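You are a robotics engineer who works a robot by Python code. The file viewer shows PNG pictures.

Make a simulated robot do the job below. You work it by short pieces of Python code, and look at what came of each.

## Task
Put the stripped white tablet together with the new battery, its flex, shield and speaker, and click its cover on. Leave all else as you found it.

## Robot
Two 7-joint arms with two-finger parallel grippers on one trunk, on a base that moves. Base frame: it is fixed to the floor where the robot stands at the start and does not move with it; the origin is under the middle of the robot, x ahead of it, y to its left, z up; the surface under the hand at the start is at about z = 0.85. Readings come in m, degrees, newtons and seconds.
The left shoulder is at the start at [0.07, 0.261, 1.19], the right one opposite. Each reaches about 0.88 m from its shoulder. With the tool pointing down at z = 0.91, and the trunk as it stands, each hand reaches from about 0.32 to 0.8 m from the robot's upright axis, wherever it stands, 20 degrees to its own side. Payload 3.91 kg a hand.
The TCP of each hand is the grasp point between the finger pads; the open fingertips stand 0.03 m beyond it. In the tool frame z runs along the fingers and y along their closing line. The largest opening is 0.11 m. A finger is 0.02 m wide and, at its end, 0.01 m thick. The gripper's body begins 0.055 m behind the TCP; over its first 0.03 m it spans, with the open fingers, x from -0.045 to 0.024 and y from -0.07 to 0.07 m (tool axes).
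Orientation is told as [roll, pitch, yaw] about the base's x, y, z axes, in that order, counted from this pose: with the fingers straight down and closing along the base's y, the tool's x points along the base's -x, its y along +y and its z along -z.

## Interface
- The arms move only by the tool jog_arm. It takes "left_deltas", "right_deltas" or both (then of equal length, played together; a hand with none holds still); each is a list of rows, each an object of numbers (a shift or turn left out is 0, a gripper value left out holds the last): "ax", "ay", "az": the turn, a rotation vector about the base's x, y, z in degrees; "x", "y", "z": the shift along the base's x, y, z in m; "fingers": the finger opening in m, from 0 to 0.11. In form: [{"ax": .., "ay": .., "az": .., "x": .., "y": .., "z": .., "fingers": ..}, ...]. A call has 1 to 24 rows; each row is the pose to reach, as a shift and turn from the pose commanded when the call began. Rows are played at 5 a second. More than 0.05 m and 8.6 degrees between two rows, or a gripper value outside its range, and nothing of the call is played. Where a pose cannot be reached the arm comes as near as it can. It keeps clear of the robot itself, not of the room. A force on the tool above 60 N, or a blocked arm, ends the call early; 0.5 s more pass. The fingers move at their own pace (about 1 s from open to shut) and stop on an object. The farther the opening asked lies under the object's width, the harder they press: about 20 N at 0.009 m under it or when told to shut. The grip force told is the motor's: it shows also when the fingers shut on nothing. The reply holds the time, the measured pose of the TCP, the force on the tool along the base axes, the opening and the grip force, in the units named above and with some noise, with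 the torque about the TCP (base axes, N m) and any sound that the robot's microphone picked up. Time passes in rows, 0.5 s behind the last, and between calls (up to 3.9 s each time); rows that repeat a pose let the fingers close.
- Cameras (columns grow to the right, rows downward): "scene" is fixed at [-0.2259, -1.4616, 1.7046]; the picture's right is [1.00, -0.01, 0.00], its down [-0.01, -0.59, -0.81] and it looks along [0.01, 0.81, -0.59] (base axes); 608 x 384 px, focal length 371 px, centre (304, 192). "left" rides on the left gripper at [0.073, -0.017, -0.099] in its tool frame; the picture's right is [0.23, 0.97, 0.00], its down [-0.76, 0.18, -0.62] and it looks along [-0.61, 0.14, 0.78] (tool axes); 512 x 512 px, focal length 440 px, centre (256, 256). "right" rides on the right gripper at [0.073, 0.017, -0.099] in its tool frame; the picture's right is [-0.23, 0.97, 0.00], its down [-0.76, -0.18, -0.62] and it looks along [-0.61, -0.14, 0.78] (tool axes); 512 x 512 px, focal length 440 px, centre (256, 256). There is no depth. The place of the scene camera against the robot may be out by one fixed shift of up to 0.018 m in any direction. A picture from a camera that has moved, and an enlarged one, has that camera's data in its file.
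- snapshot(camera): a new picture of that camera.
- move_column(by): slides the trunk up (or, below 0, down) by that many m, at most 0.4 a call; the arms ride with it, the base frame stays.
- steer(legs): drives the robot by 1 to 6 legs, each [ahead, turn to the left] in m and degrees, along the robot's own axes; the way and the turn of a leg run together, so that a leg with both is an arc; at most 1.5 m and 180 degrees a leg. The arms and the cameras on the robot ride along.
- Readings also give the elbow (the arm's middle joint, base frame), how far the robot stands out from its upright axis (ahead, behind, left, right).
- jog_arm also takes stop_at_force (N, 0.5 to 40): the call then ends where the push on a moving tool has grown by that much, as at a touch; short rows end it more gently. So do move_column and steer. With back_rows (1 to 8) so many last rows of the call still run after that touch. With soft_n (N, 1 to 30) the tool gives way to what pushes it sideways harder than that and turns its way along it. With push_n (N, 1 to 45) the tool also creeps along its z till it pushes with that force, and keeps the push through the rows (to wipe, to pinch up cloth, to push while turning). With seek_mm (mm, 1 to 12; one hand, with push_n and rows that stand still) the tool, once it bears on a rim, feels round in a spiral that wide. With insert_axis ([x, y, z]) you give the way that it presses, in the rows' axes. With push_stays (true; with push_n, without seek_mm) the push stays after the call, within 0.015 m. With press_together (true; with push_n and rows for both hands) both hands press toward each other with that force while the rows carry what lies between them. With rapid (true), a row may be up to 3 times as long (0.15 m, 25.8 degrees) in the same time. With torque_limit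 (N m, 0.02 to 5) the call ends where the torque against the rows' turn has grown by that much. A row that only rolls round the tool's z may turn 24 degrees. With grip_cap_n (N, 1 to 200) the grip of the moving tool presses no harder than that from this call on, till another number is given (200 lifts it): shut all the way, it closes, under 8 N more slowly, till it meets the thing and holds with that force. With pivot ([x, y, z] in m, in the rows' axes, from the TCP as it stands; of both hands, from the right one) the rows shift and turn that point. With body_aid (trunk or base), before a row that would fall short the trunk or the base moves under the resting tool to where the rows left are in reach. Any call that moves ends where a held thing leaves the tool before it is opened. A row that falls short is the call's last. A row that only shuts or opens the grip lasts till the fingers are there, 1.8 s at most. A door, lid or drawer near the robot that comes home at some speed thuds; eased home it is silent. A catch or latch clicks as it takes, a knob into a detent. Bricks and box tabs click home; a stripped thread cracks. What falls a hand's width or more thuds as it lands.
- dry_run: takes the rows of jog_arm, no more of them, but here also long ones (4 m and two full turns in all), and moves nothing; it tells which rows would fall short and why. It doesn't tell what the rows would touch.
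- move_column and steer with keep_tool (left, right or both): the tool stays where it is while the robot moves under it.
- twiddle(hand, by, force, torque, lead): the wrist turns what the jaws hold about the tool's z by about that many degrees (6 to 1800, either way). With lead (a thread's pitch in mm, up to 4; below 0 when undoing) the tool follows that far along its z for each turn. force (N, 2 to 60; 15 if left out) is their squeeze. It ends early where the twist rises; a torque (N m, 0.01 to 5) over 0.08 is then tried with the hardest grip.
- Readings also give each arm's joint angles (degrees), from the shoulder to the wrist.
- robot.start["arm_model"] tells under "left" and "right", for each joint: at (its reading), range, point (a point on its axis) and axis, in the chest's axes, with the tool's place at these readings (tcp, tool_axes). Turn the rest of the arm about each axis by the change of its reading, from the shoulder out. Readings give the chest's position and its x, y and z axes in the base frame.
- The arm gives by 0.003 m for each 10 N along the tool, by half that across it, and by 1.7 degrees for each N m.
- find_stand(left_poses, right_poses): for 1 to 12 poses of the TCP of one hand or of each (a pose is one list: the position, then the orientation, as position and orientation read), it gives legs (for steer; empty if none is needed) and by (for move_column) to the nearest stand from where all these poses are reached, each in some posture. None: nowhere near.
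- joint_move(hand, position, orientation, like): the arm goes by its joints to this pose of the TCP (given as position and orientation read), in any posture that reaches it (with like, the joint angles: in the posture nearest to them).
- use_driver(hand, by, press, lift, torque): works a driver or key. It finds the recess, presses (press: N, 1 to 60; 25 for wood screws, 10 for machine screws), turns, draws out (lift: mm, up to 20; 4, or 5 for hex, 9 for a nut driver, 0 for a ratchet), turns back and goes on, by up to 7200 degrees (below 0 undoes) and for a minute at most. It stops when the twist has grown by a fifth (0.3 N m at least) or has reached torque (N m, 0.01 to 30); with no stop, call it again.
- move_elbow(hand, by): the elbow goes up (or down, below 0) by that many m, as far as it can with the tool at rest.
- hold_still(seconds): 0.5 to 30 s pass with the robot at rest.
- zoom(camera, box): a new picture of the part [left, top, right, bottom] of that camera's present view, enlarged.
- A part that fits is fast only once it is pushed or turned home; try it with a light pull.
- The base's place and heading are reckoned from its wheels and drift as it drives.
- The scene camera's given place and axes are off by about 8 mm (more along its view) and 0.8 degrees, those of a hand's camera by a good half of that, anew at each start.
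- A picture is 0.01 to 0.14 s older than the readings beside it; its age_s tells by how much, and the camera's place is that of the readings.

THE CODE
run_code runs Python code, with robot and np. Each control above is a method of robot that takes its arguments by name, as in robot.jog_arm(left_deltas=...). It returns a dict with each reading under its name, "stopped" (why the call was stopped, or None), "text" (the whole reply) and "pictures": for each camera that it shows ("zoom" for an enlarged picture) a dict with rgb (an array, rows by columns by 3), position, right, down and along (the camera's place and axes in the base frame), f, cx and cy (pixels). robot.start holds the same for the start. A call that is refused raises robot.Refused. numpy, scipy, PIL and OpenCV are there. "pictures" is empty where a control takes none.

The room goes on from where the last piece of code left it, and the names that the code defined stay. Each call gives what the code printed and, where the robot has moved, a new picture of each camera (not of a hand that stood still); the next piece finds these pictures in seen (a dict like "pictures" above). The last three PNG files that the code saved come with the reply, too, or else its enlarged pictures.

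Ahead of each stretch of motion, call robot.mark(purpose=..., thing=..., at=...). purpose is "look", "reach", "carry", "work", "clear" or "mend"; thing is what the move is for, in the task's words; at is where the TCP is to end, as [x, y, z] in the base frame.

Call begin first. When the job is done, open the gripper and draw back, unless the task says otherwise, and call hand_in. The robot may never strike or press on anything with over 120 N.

Request:
begin()

```text
The code runs in /workdir/runs/start0.
time_s: 0.0
left_position: [0.4561, -0.0141, 1.0948]
left_orientation: [0.0, 0.0, 0.1]
left_force: [-0.1, -0.1, 0.0]
left_ft_torque: [-0.01, 0.02, -0.02]
left_opening: 0.1099
left_grasp_force: 0.1
left_joint angles: [134.9, -4.8, -119.5, 99.5, -49.1, 38.9, -163.2]
left_elbow: [0.3467, 0.2012, 1.444]
right_position: [0.3802, -0.4444, 1.0288]
right_orientation: [0.0, -0.1, 0.0]
right_force: [-0.6, 0.1, 0.0]
right_ft_torque: [0.02, 0.01, 0.03]
right_opening: 0.1099
right_grasp_force: 0.0
right_joint angles: [-20.6, 134.9, 5.1, 128.2, -47.4, 19.8, 146.6]
right_elbow: [0.192, -0.5251, 1.43]
trunk travel left (down, up): [-0.7, 0.24]
robot x, y, heading: [0.0013, 0.0023, 0.1]
stands out: [0.508, 0.284, 0.323, 0.609]
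chest position: [-0.0002, 0.0003, 1.1899]
chest axes: [[1.0, 0.0, -0.0001], [0.0, 1.0, 0.0002], [0.0001, -0.0002, 1.0]]
at 0 s; pictures: scene, right, left
```

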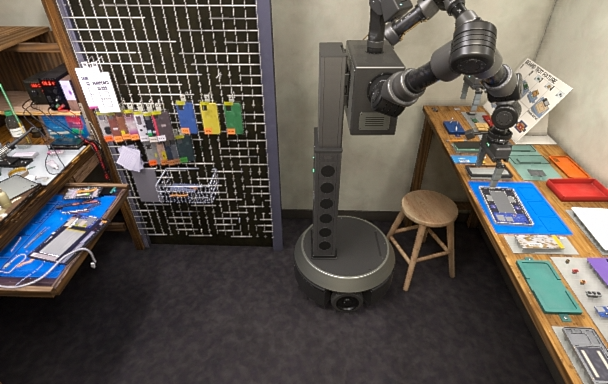

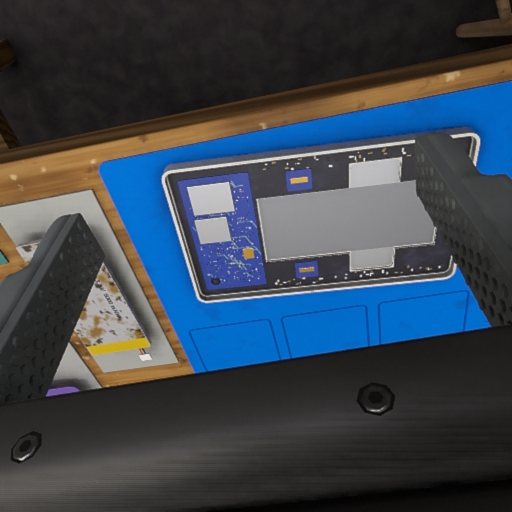

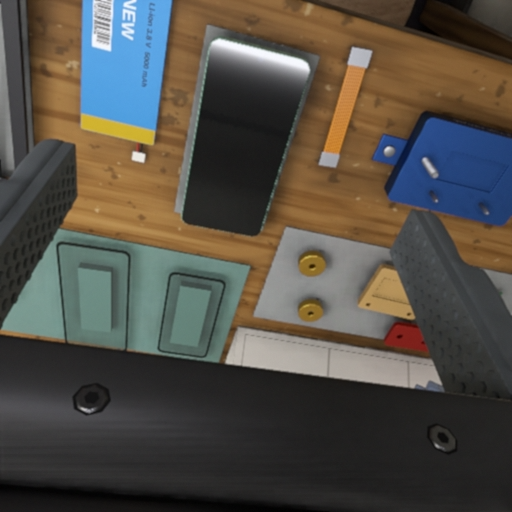

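```python
import numpy as np, cv2
from PIL import Image
print(robot.start.keys())
print(robot.start['arm_model'])
for k,p in robot.start['pictures'].items():
    print(k,{a:(b if a!='rgb' else b.shape) for a,b in p.items()})
z1=robot.zoom(camera='scene',box=[420,90,608,230])
z2=robot.zoom(camera='scene',box=[440,170,608,290])
z3=robot.zoom(camera='scene',box=[480,240,608,384])
for i,z in enumerate([z1,z2,z3]):
    p=z['pictures']['zoom']; print({a:(b if a!='rgb' else b.shape) for a,b in p.items()})
    Image.fromarray(p['rgb']).save(f'z{i}.png')
```

```text
dict_keys(['stopped', 'text', 'time_s', 'left_position', 'left_orientation', 'left_force', 'left_ft_torque', 'left_opening', 'left_grasp_force', 'left_joint angles', 'left_elbow', 'right_position', 'right_orientation', 'right_force', 'right_ft_torque', 'right_opening', 'right_grasp_force', 'right_joint angles', 'right_elbow', 'trunk travel left (down, up)', 'robot x, y, heading', 'stands out', 'chest position', 'chest axes', 'pictures', 'arm_model'])
{'left': {'at': [134.89, -4.75, -119.49, 99.46, -49.09, 38.93, -163.22], 'range': [[-66.0, 170.0], [-23.0, 147.0], [-147.0, 147.0], [2.0, 144.0], [-84.0, 84.0], [-115.0, 115.0], [-172.0, 172.0]], 'point': [[0.0698, 0.1881, 0.0], [0.0698, 0.2604, 0.0], [0.15, 0.251, 0.0799], [0.3461, 0.2022, 0.2538], [0.4102, -0.0002, 0.1551], [0.4568, -0.0142, 0.0947], [0.4568, -0.0142, 0.0397]], 'axis': [[0.0, -1.0, 0.0002], [-0.7059, 0.0002, 0.7083], [-0.7059, 0.0827, -0.7035], [0.6433, 0.4904, -0.5879], [-0.745, 0.2242, -0.6282], [0.2881, 0.9576, 0.0001], [0.0001, -0.0001, 1.0]], 'slides': [False, False, False, False, False, False, False], 'tcp': [0.4568, -0.0142, -0.0953], 'tool_axes': [[-1.0, -0.0006, 0.0001], [-0.0006, 1.0, 0.0001], [-0.0001, 0.0001, -1.0]]}, 'right': {'at': [-20.57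, 134.86, 5.08, 128.18, -47.37, 19.82, 146.56], 'range': [[-66.0, 170.0], [-23.0, 147.0], [-147.0, 147.0], [2.0, 144.0], [-84.0, 84.0], [-115.0, 115.0], [-172.0, 172.0]], 'point': [[0.0698, -0.1875, 0.0001], [0.0698, -0.2599, 0.0001], [0.0979, -0.3403, 0.0751], [0.1932, -0.5261, 0.2411], [0.3561, -0.4291, 0.1037], [0.3781, -0.4436, 0.0308], [0.3781, -0.4437, -0.0242]], 'axis': [[0.0, -1.0, 0.0002], [-0.9363, 0.0001, 0.3512], [0.2477, -0.7087, 0.6606], [0.165, 0.7027, 0.6921], [0.7849, -0.5185, 0.3393], [0.5512, 0.8344, 0.0], [0.0003, -0.0002, -1.0]], 'slides': [False, False, False, False, False, False, False], 'tcp': [0.3781, -0.4437, -0.1592], 'tool_axes': [[-1.0, 0.0002, -0.0003], [0.0002, 1.0, -0.0002], [0.0003, -0.0002, -1.0]]}}
scene {'position': array([-0.2259, -1.4616,  1.7046]), 'right': array([ 0.9999, -0.0119,  0.    ]), 'down': array([-0.007 , -0.5897, -0.8076]), 'along': array([ 0.0096,  0.8076, -0.5897]), 'f': 370.7, 'cx': 304.0, 'cy': 192.0, 'age_s': 0.037, 'rgb': (384, 608, 3)}
right {'position': array([ 0.3062, -0.4252,  1.1286]), 'right': array([2.287e-01, 9.735e-01, 8.000e-04]), 'down': array([ 0.7612, -0.1793,  0.6231]), 'along': array([ 0.6068, -0.1419, -0.7821]), 'f': 440.5, 'cx': 256.0, 'cy': 256.0, 'age_s': 0.043, 'rgb': (512, 512, 3)}
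left {'position': array([ 0.3836, -0.0306,  1.194 ]), 'right': array([-0.2284,  0.9736,  0.0016]), 'down': array([0.7618, 0.1776, 0.623 ]), 'along': array([ 0.6062,  0.1435, -0.7822]), 'f': 440.5, 'cx': 256.0, 'cy': 256.0, 'age_s': 0.033, 'rgb': (512, 512, 3)}
{'position': array([-0.2259, -1.4616,  1.7046]), 'right': array([ 0.9999, -0.0119,  0.    ]), 'down': array([-0.007 , -0.5897, -0.8076]), 'along': array([ 0.0096,  0.8076, -0.5897]), 'f': 1016.7, 'cx': -225.8, 'cy': 279.8, 'age_s': 0.037, 'rgb': (384, 608, 3)}
{'position': array([-0.2259, -1.4616,  1.7046]), 'right': array([ 0.9999, -0.0119,  0.    ]), 'down': array([-0.007 , -0.5897, -0.8076]), 'along': array([ 0.0096,  0.8076, -0.5897]), 'f': 1186.2, 'cx': -364.8, 'cy': 70.4, 'age_s': 0.037, 'rgb': (384, 608, 3)}
{'position': array([-0.2259, -1.4616,  1.7046]), 'right': array([ 0.9999, -0.0119,  0.    ]), 'down': array([-0.007 , -0.5897, -0.8076]), 'along': array([ 0.0096,  0.8076, -0.5897]), 'f': 988.5, 'cx': -202.7, 'cy': -128.0, 'age_s': 0.037, 'rgb': (384, 608, 3)}
at 0 s; pictures: z0.png, z1.png, z2.png
```

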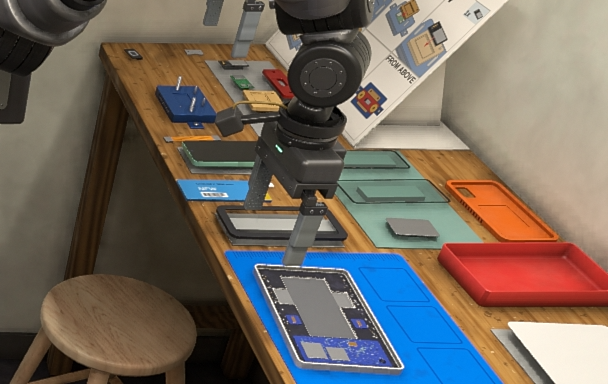

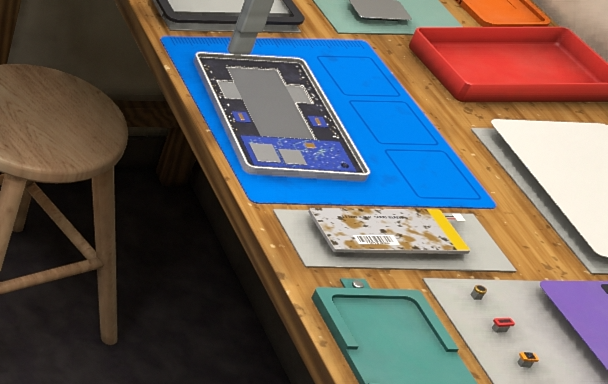

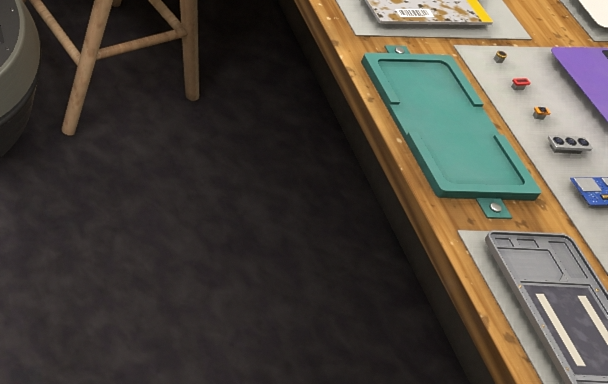

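```python
def zs(cam,box,name):
    z=robot.zoom(camera=cam,box=box); p=z['pictures']['zoom']
    Image.fromarray(p['rgb']).save(name); return p
a=zs('scene',[440,130,540,194],'z0.png')
b=zs('scene',[508,130,608,194],'z1.png')
c=zs('scene',[508,180,608,244],'z2.png')
```

```text
at 0 s; pictures: z0.png, z1.png, z2.png
```

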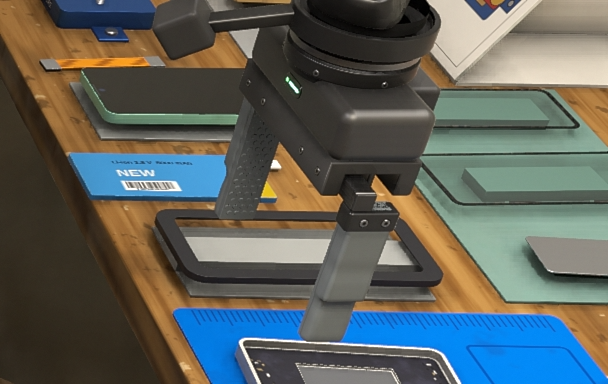

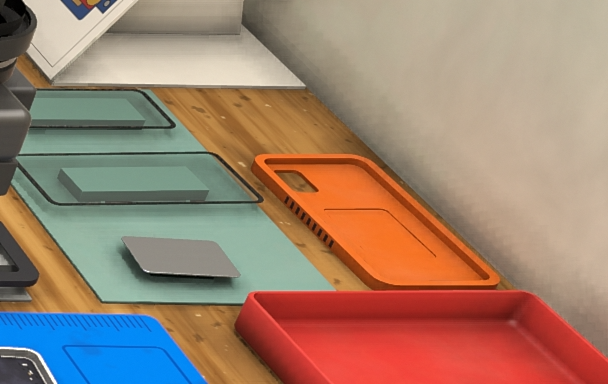

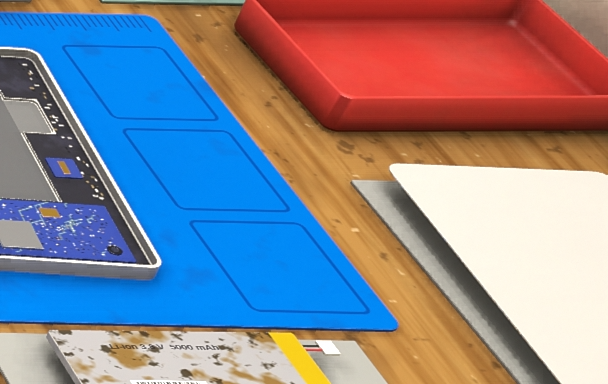

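```python
a=zs('right',[150,100,490,340],'z0.png')
b=zs('right',[160,150,330,320],'z1.png')
c=zs('right',[320,120,490,290],'z2.png')
```

```text
at 0 s; pictures: z0.png, z1.png, z2.png
```

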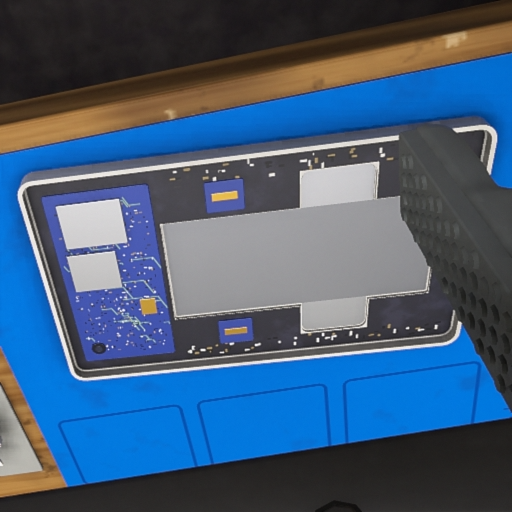

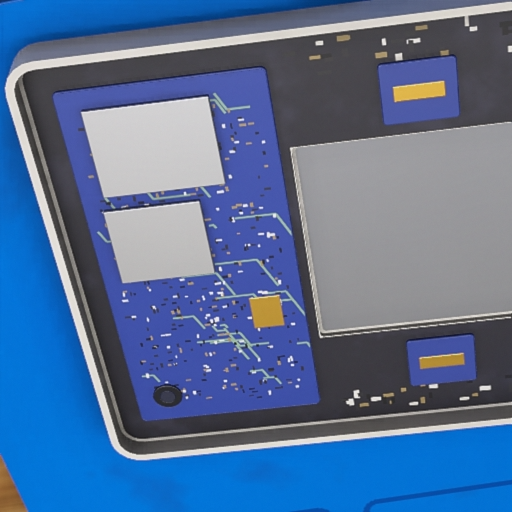

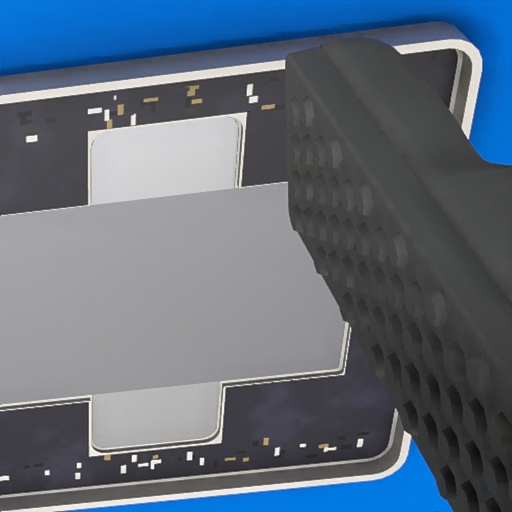

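```python
a=zs('left',[0,0,256,256],'z0.png')
b=zs('left',[256,0,512,256],'z1.png')
c=zs('left',[0,180,280,400],'z2.png')
```

```text
at 0 s; pictures: z0.png, z1.png, z2.png
```

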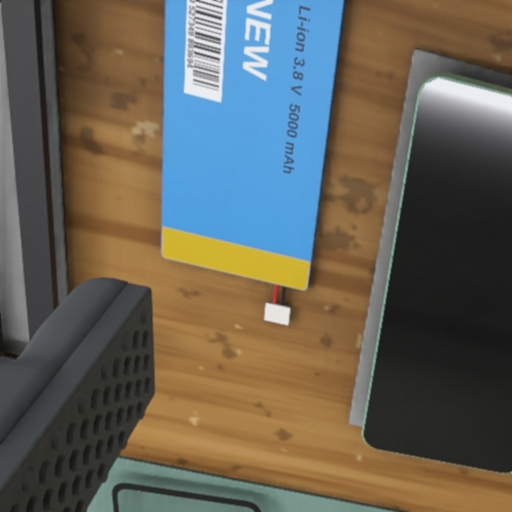

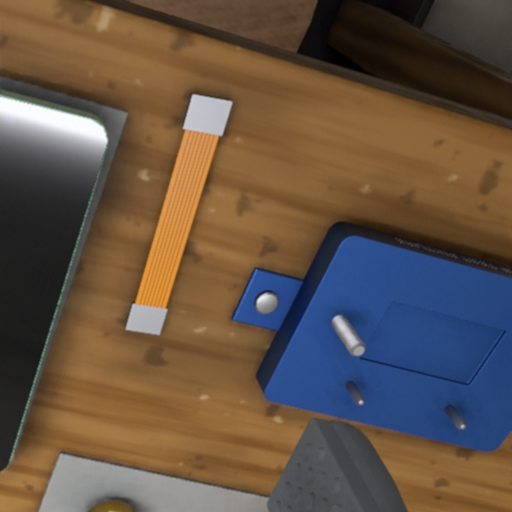

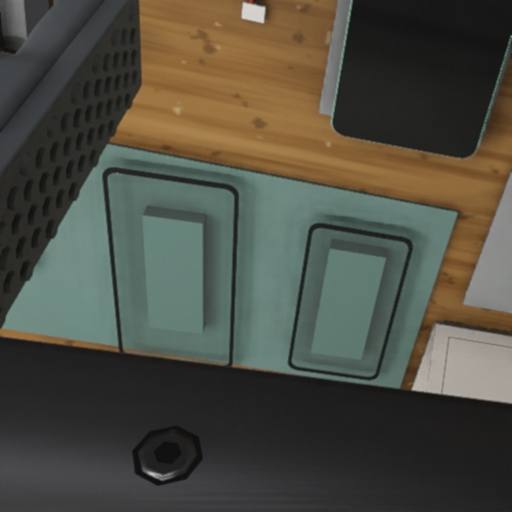

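```python
a=zs('scene',[415,95,515,159],'z0.png')
b=zs('scene',[508,230,608,294],'z1.png')
c=zs('scene',[508,280,608,344],'z2.png')
```

```text
at 0 s; pictures: z0.png, z1.png, z2.png
```

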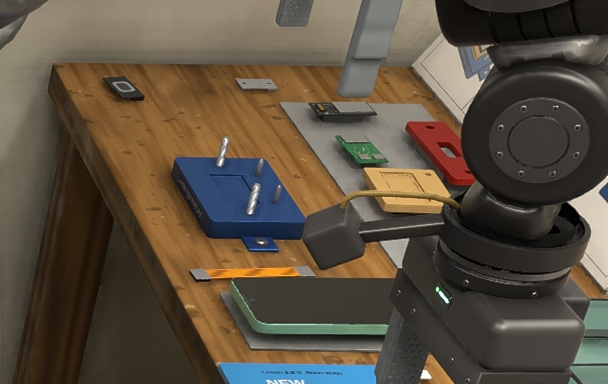

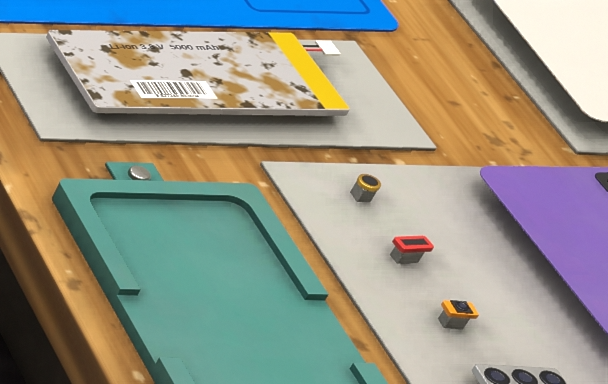

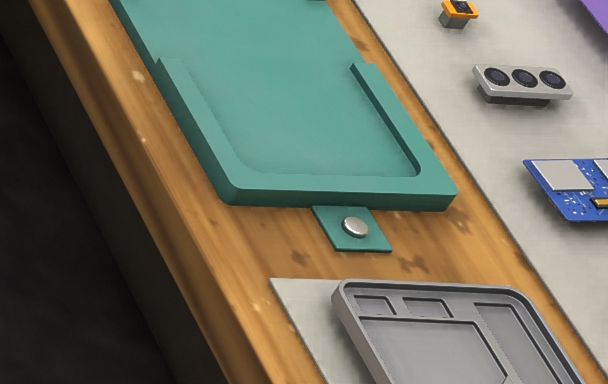

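```python
a=zs('scene',[508,320,608,384],'z0.png')
b=zs('scene',[0,170,200,300],'z1.png')
c=zs('scene',[0,60,200,200],'z2.png')
```

```text
at 0 s; pictures: z0.png, z1.png, z2.png
```

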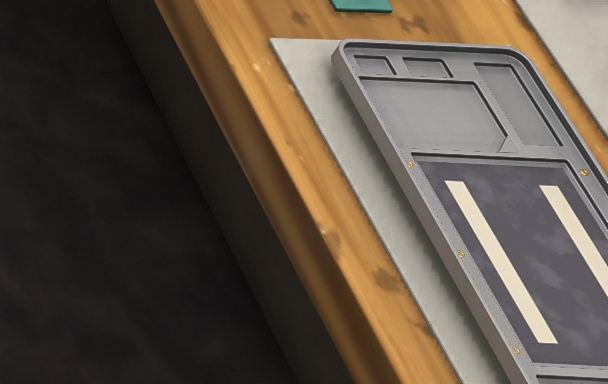

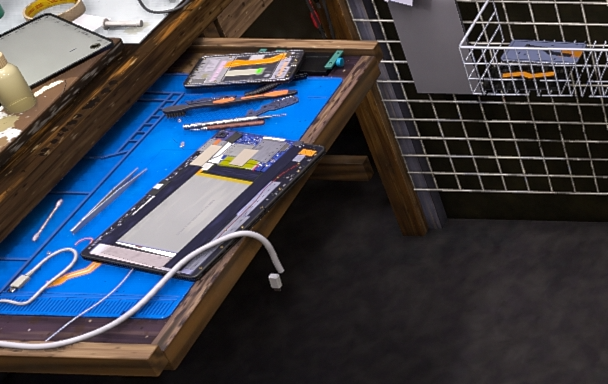

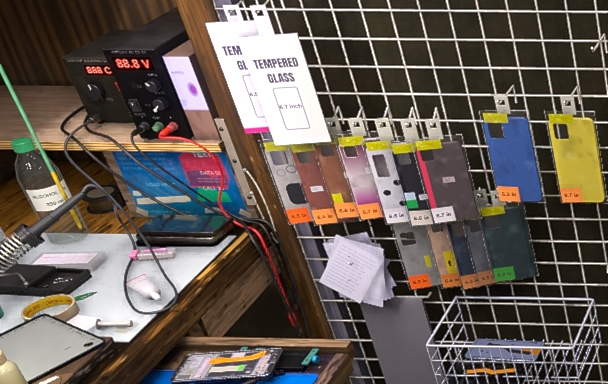

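```python
a=zs('right',[0,170,240,410],'z0.png')
b=zs('left',[240,200,512,420],'z1.png')
c=zs('scene',[470,40,590,150],'z2.png')
```

```text
at 0 s; pictures: z0.png, z1.png, z2.png
```

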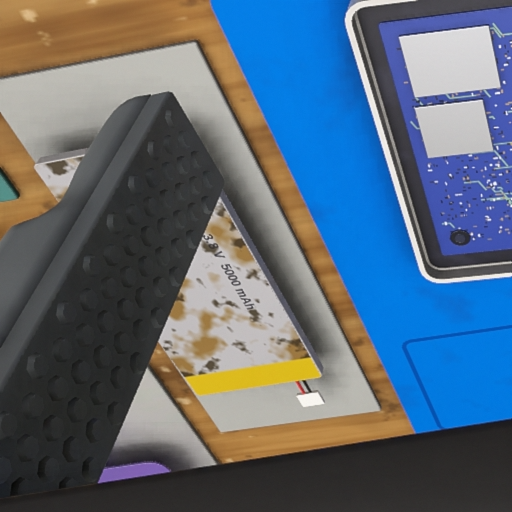

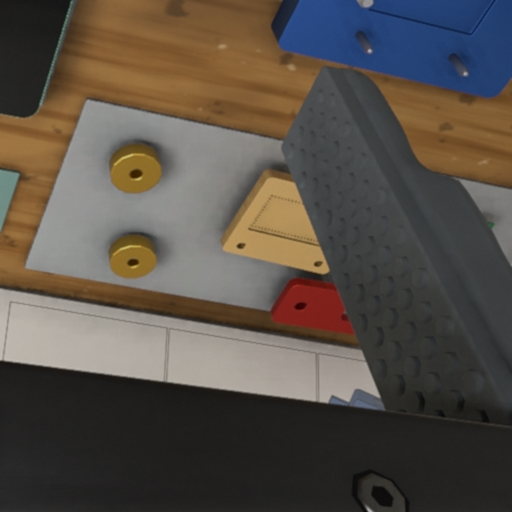

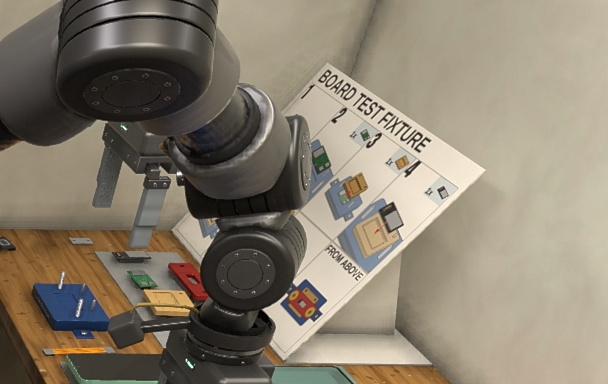

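```python
def ray(p,u,v):
    d=p['along']+p['right']*(u-p['cx'])/p['f']+p['down']*(v-p['cy'])/p['f']
    return np.array(p['position']),d/np.linalg.norm(d)
def hit(p,u,v,z):
    o,d=ray(p,u,v); return o+d*(z-o[2])/d[2]
def proj(p,X):
    d=np.array(X)-p['position']; w=d@p['along']
    return np.array([p['cx']+p['f']*(d@p['right'])/w,p['cy']+p['f']*(d@p['down'])/w])
np.set_printoptions(precision=4,suppress=True)
S0=robot.start['pictures']['scene'];R0=robot.start['pictures']['right'];L0=robot.start['pictures']['left']
a=zs('scene',[422,98,472,130],'z0.png')
b=zs('scene',[465,172,545,236],'z1.png')
for n,(u,v) in dict(speaker=(415+124/6.08,95+88/6),shield=(415+256/6.08,95+84/6),flex=(415+250/6.08,95+273/6),cover_c1=(572,207),cover_c2=(590,238),bench_corner=(415+55/6.08,95+66/6),bench_far=(415+420/6.08,95+66/6)).items():
    print(n,hit(S0,u,v,0.85))
for n,(u,v) in dict(t1=(163,172),t2=(200,302),t3=(455,277),t4=(479,134),b1=(258,198),b2=(266,261),b3=(435,243),sock=(249,253),c1=(299,180),c2=(307,269)).items():
    print(n,hit(R0,u,v,0.86))
for n,(u,v) in dict(b1=(81,128),b2=(154,144),plug=(139,157),f1=(360,57),f2=(329,159)).items():
    print(n,hit(L0,u,v,0.853))
```

```text
speaker [0.5355 0.4844 0.85  ]
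shield [0.6606 0.4921 0.85  ]
flex [0.5274 0.1217 0.85  ]
cover_c1 [ 0.7795 -0.3972  0.85  ]
cover_c2 [ 0.7405 -0.5632  0.85  ]
bench_corner [0.4857 0.5362 0.85  ]
bench_far [0.8297 0.5321 0.85  ]
t1 [ 0.4294 -0.5186  0.86  ]
t2 [ 0.5524 -0.5317  0.86  ]
t3 [ 0.5728 -0.3219  0.86  ]
t4 [ 0.4502 -0.3124  0.86  ]
b1 [ 0.464  -0.4606  0.86  ]
b2 [ 0.5213 -0.4674  0.86  ]
b3 [ 0.5335 -0.3383  0.86  ]
sock [ 0.5105 -0.4785  0.86  ]
c1 [ 0.4565 -0.43    0.86  ]
c2 [ 0.5369 -0.4373  0.86  ]
b1 [ 0.5519 -0.1349  0.853 ]
b2 [ 0.5523 -0.0767  0.853 ]
plug [ 0.5668 -0.0879  0.853 ]
f1 [0.4503 0.0634 0.853 ]
f2 [0.5322 0.068  0.853 ]
at 0 s; pictures: z0.png, z1.png
```

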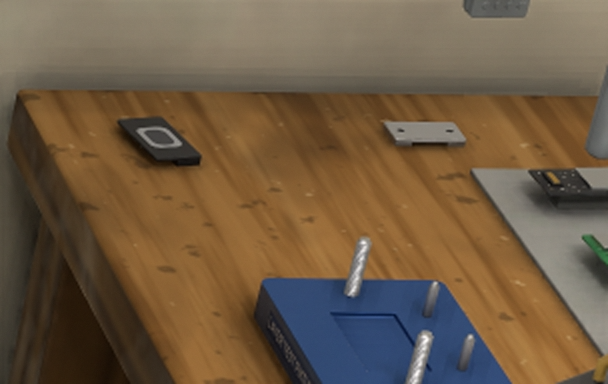

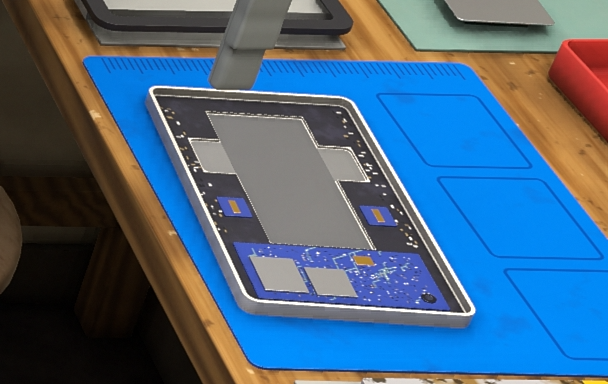

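```python
a=zs('scene',[280,170,480,320],'z0.png')
for n,(u,v) in dict(f1=(407,289),f2=(452,278),f3=(391,263)).items(): print(n,hit(S0,u,v,0.0))
for z in (0.4,0.45,0.5): print('seat',hit(S0,430,208,z))
# triangulate tablet corners scene vs right
def tri(obs):
    A=np.zeros((3,3));b=np.zeros(3)
    for p,u,v in obs:
        o,d=ray(p,u,v);M=np.eye(3)-np.outer(d,d);A+=M;b+=M@o
    X=np.linalg.solve(A,b)
    return X,[np.round(proj(p,X)-[u,v],1) for p,u,v in obs]
zz=robot.zoom(camera='scene',box=[465,172,545,236])['pictures']['zoom']
print(tri([(zz,364,260),(R0,249,253)]))
print(tri([(zz,234,207),(R0,299,180)]))
print(tri([(zz,377,215),(R0,307,269)]))
print(tri([(zz,429,298),(R0,215.5,281.5)]))
z2=robot.zoom(camera='scene',box=[440,130,540,194])['pictures']['zoom']
print(tri([(z2,50,65),(L0,360,57)]))
print(tri([(z2,154,62),(L0,329,159)]))
z3=zs('scene',[548,190,608,250],'z1.png')
print({k:v for k,v in z3.items() if k!='rgb'})
```

```text
f1 [ 0.3819 -0.0784  0.    ]
f2 [ 0.6673 -0.0005 -0.    ]
f3 [0.3304 0.1227 0.    ]
seat [0.5034 0.1637 0.4   ]
seat [0.4755 0.1014 0.45  ]
seat [0.4475 0.0391 0.5   ]
(array([ 0.5113, -0.4776,  0.8742]), [array([-16.6,   6.7]), array([ 1.3, 12.4])])
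(array([ 0.4546, -0.4312,  0.8796]), [array([-14.6,   3.5]), array([-0. , 12.6])])
(array([ 0.5378, -0.4374,  0.8742]), [array([-16.8,   8. ]), array([ 1.7, 12.8])])
(array([ 0.534 , -0.5104,  0.8728]), [array([-16.1,   7.4]), array([ 1.5, 11.3])])
(array([0.4492, 0.052 , 0.8868]), [array([-8.1, -0.9]), array([-5.9,  7.7])])
(array([0.5283, 0.0572, 0.884 ]), [array([-13. ,   1.6]), array([-6.2, 10.5])])
{'position': array([-0.2259, -1.4616,  1.7046]), 'right': array([ 0.9999, -0.0119,  0.    ]), 'down': array([-0.007 , -0.5897, -0.8076]), 'along': array([ 0.0096,  0.8076, -0.5897]), 'f': 2372.4, 'cx': -1337.6, 'cy': 12.8, 'age_s': 0.037}
at 0 s; pictures: z0.png, z1.png
```

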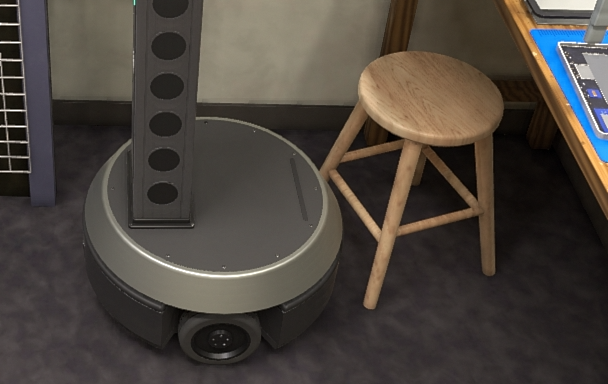

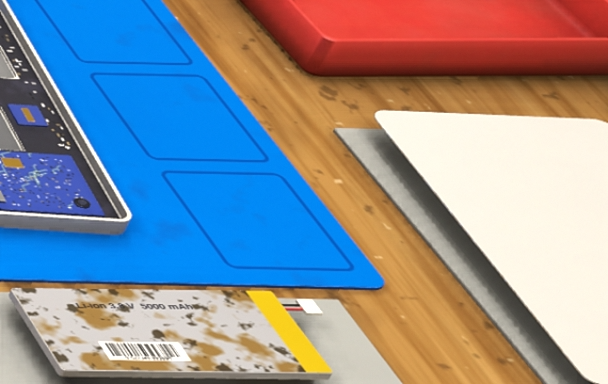

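```python
print('wall floor',hit(S0,290,220,0.0),hit(S0,395,220,0.0))
print('base axis',proj(S0,[0,0,0]),proj(S0,[0,-0.28,0.0]))
a=zs('scene',[270,190,330,240],'z0.png')
for i in range(4):
    r=robot.snapshot(camera='right'); print(r.keys() if i==0 else '', r['pictures']['right']['position'],r['pictures']['right']['along'])
r=robot.dry_run(left_deltas=[{'x':0.02,'y':0.37,'z':-0.04}],right_deltas=[{'x':0.02,'y':0.08}]);print(r['text'])
help(robot.mark)
```

```text
wall floor [-0.3011  0.5385  0.    ] [0.4409 0.5297 0.    ]
base axis [339.3262 278.9492] [344.0281 320.1752]
dict_keys(['stopped', 'text', 'taken', 'pictures']) [ 0.3062 -0.4252  1.1286] [ 0.6068 -0.1419 -0.7821]
 [ 0.3062 -0.4252  1.1286] [ 0.6068 -0.1419 -0.7821]
 [ 0.3062 -0.4252  1.1286] [ 0.6068 -0.1419 -0.7821]
 [ 0.3062 -0.4252  1.1286] [ 0.6068 -0.1419 -0.7821]
left hand would fall short: row 1 (row 1: joint 3, 7 at its end (1 is at the shoulder); short by 0.191 m and 0.0 degrees; another posture of the arm reaches the last pose; with body_aid the robot looks for a place from which the rows are in reach)
Help on function call in module __main__:

call(**given)
at 0 s; pictures: scene, z0.png
```

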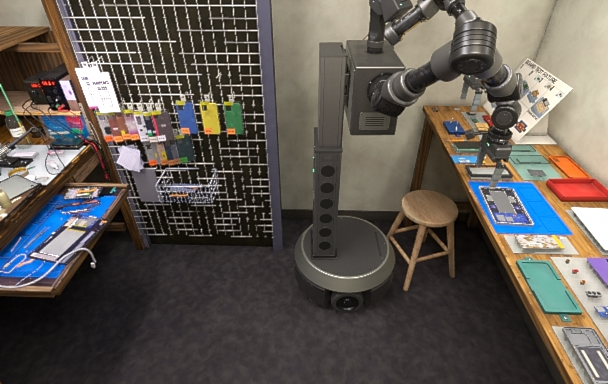

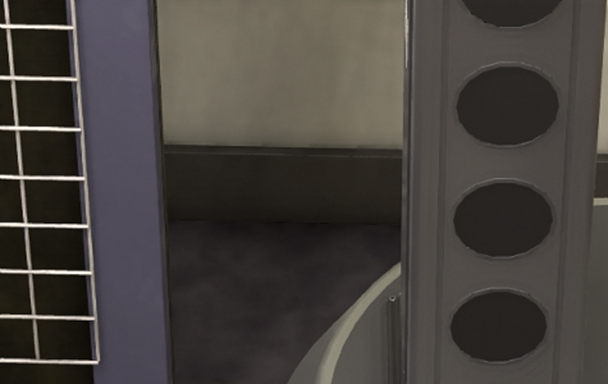

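```python
from scipy.spatial.transform import Rotation as Rot
from scipy.optimize import least_squares
AM=robot.start['arm_model']
RD=np.diag([-1.,1,-1])
def Rori(o): return Rot.from_euler('xyz',o,degrees=True).as_matrix()@RD
def oriR(R): return Rot.from_matrix(R@RD).as_euler('xyz',degrees=True)
def fk(h,q,base=(0,0,0),cz=1.19):
    m=AM[h];R=np.eye(3);t=np.zeros(3);pts=[]
    for i in range(7):
        p=np.array(m['point'][i]);a=np.array(m['axis'][i]);a=a/np.linalg.norm(a)
        pts.append(R@p+t)
        Ri=Rot.from_rotvec(a*np.radians(q[i]-m['at'][i])).as_matrix()
        t=t+R@(p-Ri@p);R=R@Ri
    P=R@np.array(m['tcp'])+t;Rt=R@np.array(m['tool_axes']).T
    B=Rot.from_euler('z',base[2],degrees=True).as_matrix();o=np.array([base[0],base[1],cz])
    return B@P+o,B@Rt,np.array(pts)@B.T+o
def ik(h,P,R,q0,base=(0,0,0),cz=1.19,w=1e-5,mar=3):
    rg=np.array(AM[h]['range']);lo=rg[:,0]+mar;hi=rg[:,1]-mar
    q0=np.clip(q0,lo+1e-3,hi-1e-3)
    def f(q):
        p,r,_=fk(h,q,base,cz)
        return np.r_[p-P,0.2*Rot.from_matrix(r@R.T).as_rotvec(),w*(q-q0)]
    s=least_squares(f,q0,bounds=(lo,hi),max_nfev=60)
    return s.x,np.linalg.norm(s.fun[:6])
rng=np.random.default_rng(0)
def ikall(h,P,ori,base=(0,0,0),cz=1.19,n=20):
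    rg=np.array(AM[h]['range']);out=[]
    for i in range(n):
        q,e=ik(h,np.array(P),Rori(ori),rng.uniform(rg[:,0],rg[:,1]),base,cz,w=1e-6)
        if e<1e-3: out.append(q)
    return out
print(fk('left',AM['left']['at']))
for yaw in (0,90,-90,180):
    print('yaw',yaw)
    for q in sorted(ikall('left',[0.51,0.42,0.88],[0,0,yaw],n=14),key=lambda q:q[0]):
        print(np.round(q),fk('left',q)[2][3])
```

```text
(array([ 0.4568, -0.0142,  1.0947]), array([[-1.    , -0.0006, -0.0001],
       [-0.0006,  1.    ,  0.0001],
       [ 0.0001,  0.0001, -1.    ]]), array([[ 0.0698,  0.1881,  1.19  ],
       [ 0.0698,  0.2604,  1.19  ],
       [ 0.15  ,  0.251 ,  1.2699],
       [ 0.3461,  0.2022,  1.4438],
       [ 0.4102, -0.0002,  1.3451],
       [ 0.4568, -0.0142,  1.2847],
       [ 0.4568, -0.0142,  1.2297]]))
yaw 0
[-62. 140.  25. 100. -42.  14. 144.] [0.347  0.4922 1.3065]
[-60. 144.  18. 101. -35.  15. 147.] [0.354  0.4754 1.321 ]
[ 90.  54. -99.  95. -81.  -1. 131.] [0.3176 0.548  1.1843]
[ 102.   51. -120.   97.  -69.    5.  135.] [0.3243 0.5395 1.2285]
yaw 90
[ -60.  144.   18.  101.  -35.   15. -123.] [0.3538 0.4759 1.3206]
[  90.   54.  -99.   95.  -81.   -1. -139.] [0.3176 0.548  1.1843]
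[ 96. -13. 109.  97.  72.   4. -83.] [0.4445 0.2058 1.2182]
[108.  -6. 130. 100.  50.  12. -91.] [0.4365 0.2418 1.2867]
[114.   0. 144. 101.  34.  15. -97.] [0.4248 0.2802 1.323 ]
yaw -90
[-63. 139.  28. 100. -45.  13.  53.] [0.344  0.4992 1.2992]
[-60. 144.  19. 101. -35.  15.  56.] [0.3534 0.4767 1.32  ]
[ 90.  54. -99.  95. -81.  -1.  41.] [0.3176 0.548  1.1843]
[ 90.  54. -99.  95. -81.  -1.  41.] [0.3176 0.548  1.1843]
[ 90.  54. -99.  95. -81.  -1.  41.] [0.3176 0.548  1.1844]
[  96.   53. -110.   96.  -75.    2.   43.] [0.3206 0.5449 1.2072]
[109.  -6. 132. 100.  48.  12.  89.] [0.4355 0.2452 1.2907]
[113.  -1. 141. 101.  37.  15.  84.] [0.4278 0.2709 1.3159]
yaw 180
[-60. 144.  19. 101. -35.  15. -34.] [0.3533 0.4771 1.3197]
[ 90.  54. -99.  95. -81.  -1. -49.] [0.3176 0.548  1.1843]
[ 90. -14.  99.  95.  81.  -1.   9.] [0.4443 0.1984 1.1843]
[  95.   53. -108.   96.  -76.    2.  -48.] [0.3201 0.5456 1.2035]
[ 104.   51. -124.   97.  -66.    6.  -45.] [0.3262 0.5363 1.2379]
at 0 s; pictures: none, as the robot has not moved
```

```python
import json,pickle
CMD={'left':[np.array([0.4568,-0.0142,1.0947]),Rori([0,0,0.0])],'right':[np.array([0.3795,-0.4440,1.0295]),Rori([0,0,0])]}
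FING={'left':0.11,'right':0.11}
LAST={'r':robot.start}
VIEWS=[]
def show(r,h='right'):
    print('t',r['time_s'],'stop',r['stopped'],'| pos',r[h+'_position'],'ori',r[h+'_orientation'],'F',r[h+'_force'],'T',r[h+'_ft_torque'],'open',r[h+'_opening'],'grip',r[h+'_grasp_force'],'q',r[h+'_joint angles'],'elb',r[h+'_elbow'])
    ex=[l for l in r['text'].split('\n') if not l.startswith(('time_s','left_','right_','trunk travel','robot x','stands out','chest'))]
    if ex: print('   ',ex)
def row(dp,dR=None,f=None):
    d={'x':float(dp[0]),'y':float(dp[1]),'z':float(dp[2])}
    if dR is not None:
        rv=np.degrees(Rot.from_matrix(dR).as_rotvec());d.update(ax=float(rv[0]),ay=float(rv[1]),az=float(rv[2]))
    if f is not None: d['fingers']=float(f)
    return d
def ease(n):
    s=np.arange(1,n+1)/n
    return 0.5*s+0.5*(3*s*s-2*s**3)
robot.mark(purpose='reach',thing='new battery',at=[0.41,-0.355,1.03])
dp=np.array([0.03,0.089,0.0])
r=robot.jog_arm(right_deltas=[row(dp*s) for s in ease(4)])
CMD['right'][0]=CMD['right'][0]+dp
show(r);print(r['text'])
R1=robot.snapshot(camera='right')['pictures']['right']
a=zs('right',[60,100,260,300],'z0.png');b=zs('right',[220,110,420,310],'z1.png')
```

```text
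t 1.4 stop None | pos [0.408, -0.3533, 1.0294] ori [-0.1, -0.1, 0.0] F [0.7, -0.8, 0.0] T [0.0, -0.02, -0.02] open 0.1099 grip 0.0 q [-35.0, 137.5, 30.3, 129.8, -54.3, 19.0, 162.8] elb [0.2579, -0.502, 1.4108]
    ["right joints allow a turn about the tool's z of: [10.0, -330.0]"]
time_s: 1.4
left_position: [0.4563, -0.014, 1.0947]
left_orientation: [0.0, 0.0, 0.1]
left_force: [0.0, -0.1, -0.1]
left_ft_torque: [0.0, -0.04, 0.02]
left_opening: 0.1099
left_grasp_force: 0.1
left_joint angles: [134.9, -4.8, -119.5, 99.4, -49.1, 39.0, -163.3]
left_elbow: [0.3465, 0.2014, 1.4415]
right_position: [0.408, -0.3533, 1.0294]
right_orientation: [-0.1, -0.1, 0.0]
right_force: [0.7, -0.8, 0.0]
right_ft_torque: [0.0, -0.02, -0.02]
right_opening: 0.1099
right_grasp_force: 0.0
right_joint angles: [-35.0, 137.5, 30.3, 129.8, -54.3, 19.0, 162.8]
right_elbow: [0.2579, -0.502, 1.4108]
right joints allow a turn about the tool's z of: [10.0, -330.0]
trunk travel left (down, up): [-0.7, 0.24]
robot x, y, heading: [0.0013, 0.0023, 0.1]
stands out: [0.508, 0.284, 0.323, 0.584]
chest position: [-0.0002, 0.0006, 1.1896]
chest axes: [[1.0, -0.0001, -0.0002], [0.0001, 1.0, -0.0001], [0.0002, 0.0001, 1.0]]
at 1 s; pictures: scene, right, z0.png, z1.png
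```

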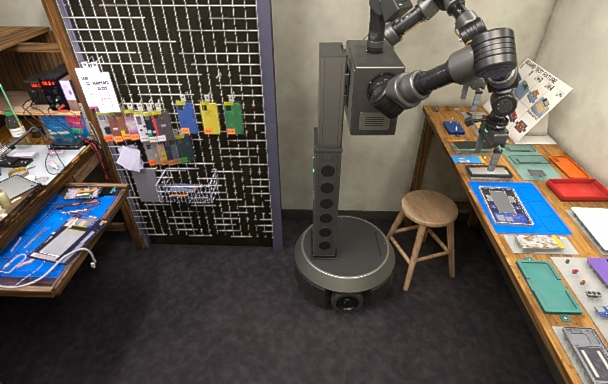

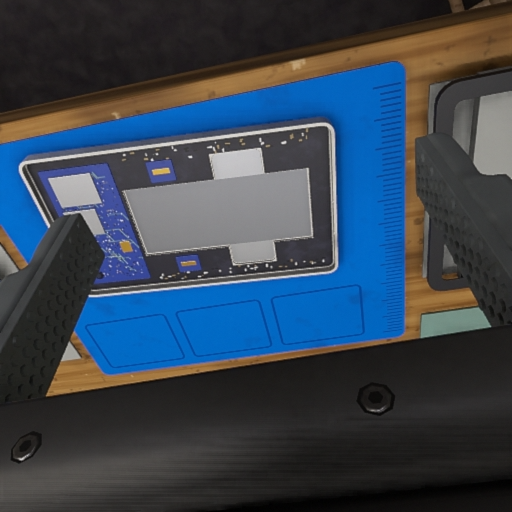

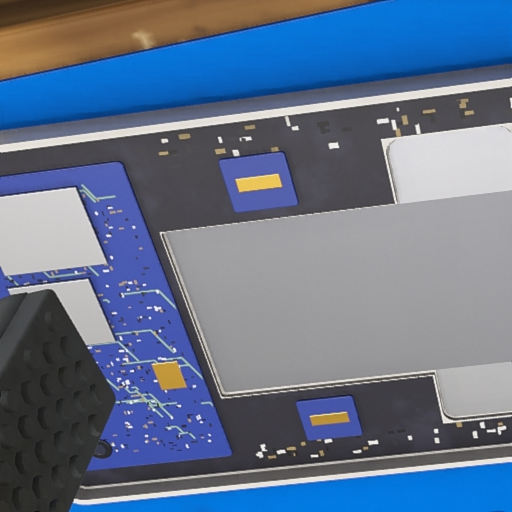

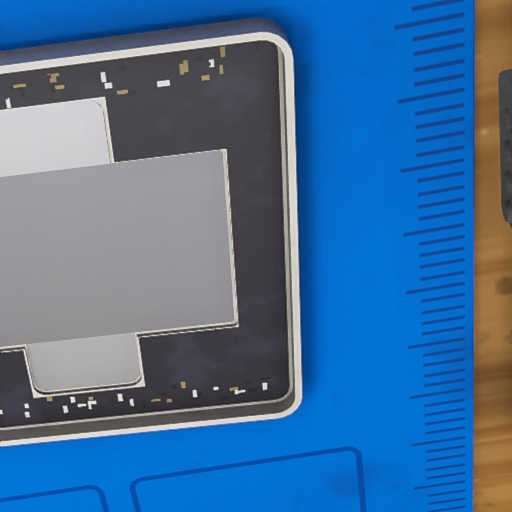

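```python
za=zs('right',[195,120,280,205],'z0.png');zb=zs('right',[210,215,295,300],'z1.png');zc=zs('right',[110,215,210,315],'z2.png')
zd=zs('right',[110,135,195,220],'v3.png');ze=zs('right',[270,110,355,195],'v4.png');zf=zs('right',[270,205,355,290],'v5.png');zg=zs('right',[10,140,110,240],'v6.png')
V1=dict(full=R1,za=za,zb=zb,zc=zc,zd=zd,ze=ze,zf=zf,zg=zg)
for k,p in V1.items(): print(k,p['f'],p['cx'],p['cy'],p['position'])
Image.fromarray(za['rgb']).save('z0.png');Image.fromarray(zb['rgb']).save('z1.png');Image.fromarray(zc['rgb']).save('z2.png')
```

```text
full 440.5 256.0 256.0 [ 0.3356 -0.3343  1.1286]
za 2653.4 367.4 819.2 [ 0.3356 -0.3343  1.1286]
zb 2653.4 277.1 247.0 [ 0.3356 -0.3343  1.1286]
zc 2255.4 747.5 209.9 [ 0.3356 -0.3343  1.1286]
zd 2653.4 879.4 728.8 [ 0.3356 -0.3343  1.1286]
ze 2653.4 -84.3 879.4 [ 0.3356 -0.3343  1.1286]
zf 2653.4 -84.3 307.2 [ 0.3356 -0.3343  1.1286]
zg 2255.4 1259.5 593.9 [ 0.3356 -0.3343  1.1286]
at 1 s; pictures: z0.png, z1.png, z2.png
```

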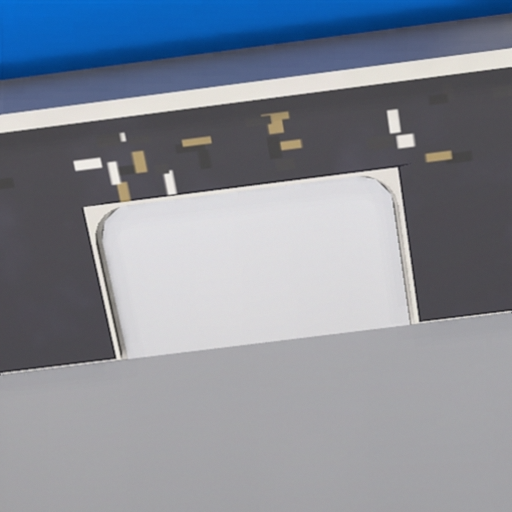

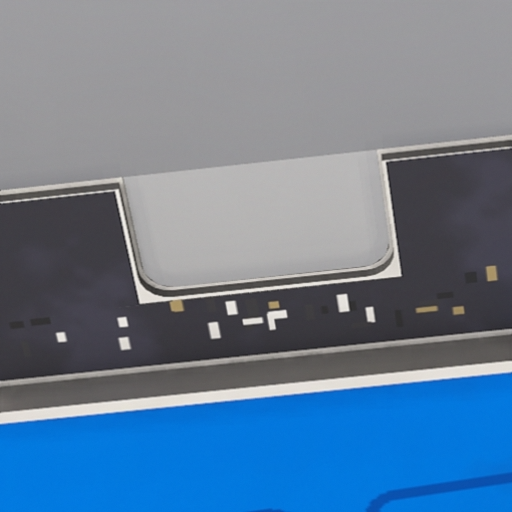

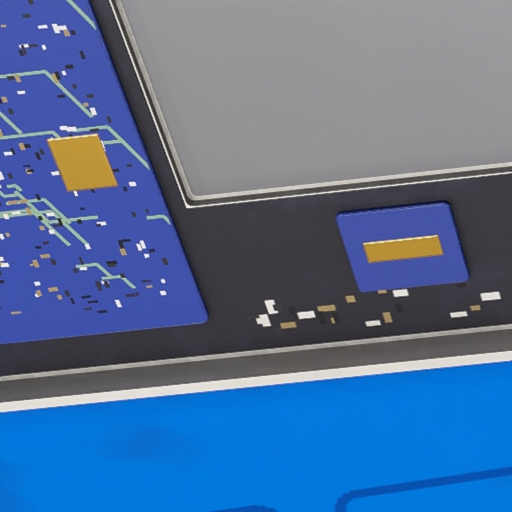

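```python
def ortho(p,z,x0,x1,y0,y1,res=0.0002):
    # image: columns = +y, rows = +x
    ys=np.arange(y0,y1,res);xs=np.arange(x0,x1,res)
    X,Y=np.meshgrid(xs,ys,indexing='ij');D=np.stack([X,Y,np.full_like(X,z)],-1)-p['position']
    w=D@p['along'];u=p['cx']+p['f']*(D@p['right'])/w-0.5;v=p['cy']+p['f']*(D@p['down'])/w-0.5
    return cv2.remap(p['rgb'],u.astype(np.float32),v.astype(np.float32),cv2.INTER_CUBIC)
def zsweep(pa,pb,box,zs_,res=0.0003):
    out=[]
    for z in zs_:
        A=cv2.cvtColor(ortho(pa,z,*box,res),cv2.COLOR_RGB2GRAY).astype(np.float32);B=cv2.cvtColor(ortho(pb,z,*box,res),cv2.COLOR_RGB2GRAY).astype(np.float32)
        m=10;c=cv2.matchTemplate(A,B[m:-m,m:-m],cv2.TM_CCOEFF_NORMED);i,j=np.unravel_index(c.argmax(),c.shape)
        out.append((round(z,4),round(float(c.max()),3),round((i-m)*res*1e3,2),round((j-m)*res*1e3,2)))
    return out
for n,box in dict(near=(0.445,0.47,-0.445,-0.415),far=(0.525,0.552,-0.452,-0.42),gold=(0.5,0.525,-0.49,-0.465),mat=(0.59,0.66,-0.47,-0.40)).items():
    print(n,zsweep(R0,R1,box,np.arange(0.846,0.872,0.003)))
Image.fromarray(ortho(R1,0.86,0.40,0.60,-0.56,-0.28)).save('z0.png')
```

```text
near [(np.float64(0.846), 0.837, np.float64(0.0), np.float64(3.0)), (np.float64(0.849), 0.969, np.float64(-0.3), np.float64(3.0)), (np.float64(0.852), 0.973, np.float64(-0.6), np.float64(1.8)), (np.float64(0.855), 0.978, np.float64(-0.9), np.float64(0.9)), (np.float64(0.858), 0.979, np.float64(-1.2), np.float64(0.0)), (np.float64(0.861), 0.983, np.float64(-1.5), np.float64(-0.9)), (np.float64(0.864), 0.979, np.float64(-2.1), np.float64(-2.1)), (np.float64(0.867), 0.982, np.float64(-2.4), np.float64(-3.0)), (np.float64(0.87), 0.946, np.float64(-2.4), np.float64(-3.0))]
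far [(np.float64(0.846), 0.937, np.float64(-0.6), np.float64(1.5)), (np.float64(0.849), 0.94, np.float64(-0.9), np.float64(3.0)), (np.float64(0.852), 0.941, np.float64(-1.2), np.float64(2.7)), (np.float64(0.855), 0.936, np.float64(-1.5), np.float64(1.5)), (np.float64(0.858), 0.923, np.float64(-1.8), np.float64(0.0)), (np.float64(0.861), 0.959, np.float64(-2.1), np.float64(-1.2)), (np.float64(0.864), 0.966, np.float64(-2.4), np.float64(-2.1)), (np.float64(0.867), 0.959, np.float64(-2.7), np.float64(-3.0)), (np.float64(0.87), 0.777, np.float64(-3.0), np.float64(-3.0))]
gold [(np.float64(0.846), 0.801, np.float64(-0.9), np.float64(3.0)), (np.float64(0.849), 0.916, np.float64(-0.9), np.float64(2.7)), (np.float64(0.852), 0.92, np.float64(-1.2), np.float64(1.8)), (np.float64(0.855), 0.944, np.float64(-1.2), np.float64(0.9)), (np.float64(0.858), 0.975, np.float64(-1.5), np.float64(0.3)), (np.float64(0.861), 0.977, np.float64(-1.8), np.float64(-0.9)), (np.float64(0.864), 0.974, np.float64(-2.1), np.float64(-1.8)), (np.float64(0.867), 0.968, np.float64(-2.4), np.float64(-2.7)), (np.float64(0.87), 0.758, np.float64(-2.7), np.float64(-3.0))]
mat [(np.float64(0.846), 0.915, np.float64(-1.2), np.float64(2.7)), (np.float64(0.849), 0.895, np.float64(-1.5), np.float64(1.5)), (np.float64(0.852), 0.486, np.float64(-2.1), np.float64(0.0)), (np.float64(0.855), 0.392, np.float64(-2.4), np.float64(-0.9)), (np.float64(0.858), 0.567, np.float64(-3.0), np.float64(-2.1)), (np.float64(0.861), 0.431, np.float64(-3.0), np.float64(-2.7)), (np.float64(0.864), 0.129, np.float64(-3.0), np.float64(-3.0)), (np.float64(0.867), -0.193, np.float64(3.0), np.float64(-3.0)), (np.float64(0.87), -0.273, np.float64(3.0), np.float64(-1.2))]
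at 1 s; pictures: z0.png
```

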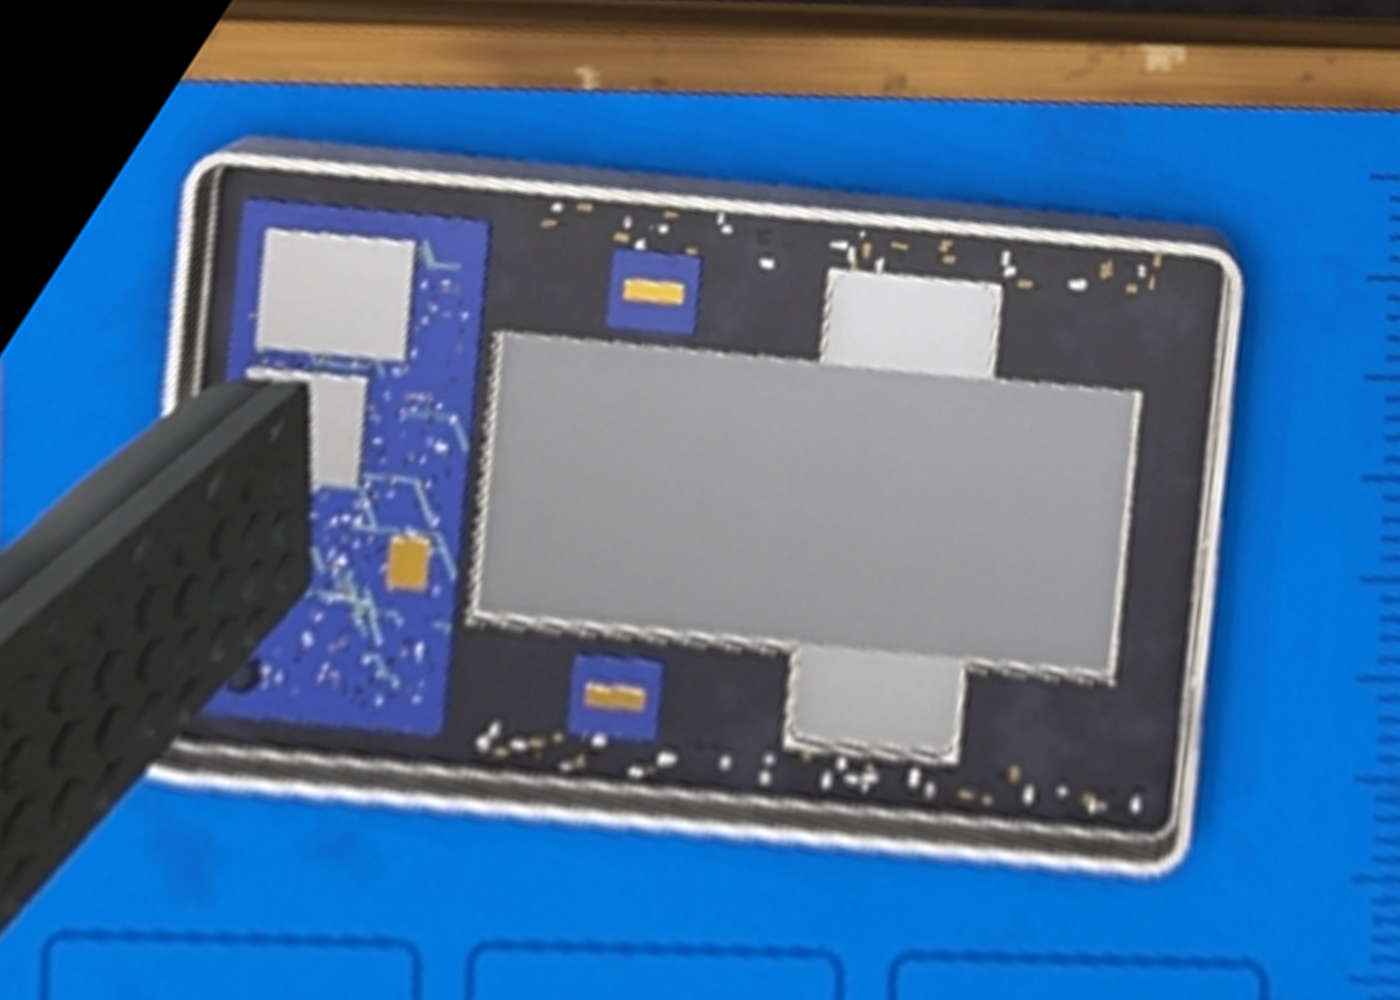

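```python
Lb=zs('left',[60,0,200,170],'v1.png');Lf=zs('left',[280,40,410,170],'v2.png')
Image.fromarray(ortho(L0,0.853,0.40,0.60,-0.17,0.11)).save('z0.png')
Image.fromarray(ortho(Lf,0.852,0.435,0.55,0.04,0.09,0.0001)).transpose(Image.ROTATE_90).save('z1.png')
def simpath(h,q,P0,R0_,P1,rv,n=20,base=(0,0,0),cz=1.19,verbose=True):
    for s in np.linspace(0,1,n+1)[1:]:
        q,e=ik(h,P0+(np.array(P1)-P0)*s,Rot.from_rotvec(np.radians(rv)*s).as_matrix()@R0_,q,base,cz)
    if verbose: print(np.round(q),round(e,4),fk(h,q,base,cz)[2][3])
    return q
ql=np.array(r['left_joint angles']);qr=np.array(r['right_joint angles'])
simpath('left',ql,CMD['left'][0],CMD['left'][1],[0.44,0.24,1.095],np.array([0,0,65.]))
simpath('right',qr,CMD['right'][0],CMD['right'][1],[0.46,-0.105,0.98],np.array([0,0,180.]))
print(robot.dry_run(left_deltas=[{'x':-0.017,'y':0.254,'az':65}])['text'])
print(robot.dry_run(left_deltas=[{'x':-0.017,'y':0.2,'az':65}])['text'])
for n,(u,v) in dict(c1=(372,109),c2=(608,120),c3=(592,384)).items(): print(n,hit(z3,u,v,0.865+0.025))
```

```text
[ 140.   30. -128.  123.  -60.   30. -119.] 0.0 [0.3013 0.4311 1.4378]
[-63. 144.  64. 127. -52.   9.   1.] 0.0888 [ 0.3633 -0.4596  1.3248]
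every row is in reach
every row is in reach
c1 [ 0.7293 -0.4472  0.89  ]
c2 [ 0.8529 -0.4584  0.89  ]
c3 [ 0.709  -0.6588  0.89  ]
at 1 s; pictures: scene, v2.png, z0.png, z1.png
```

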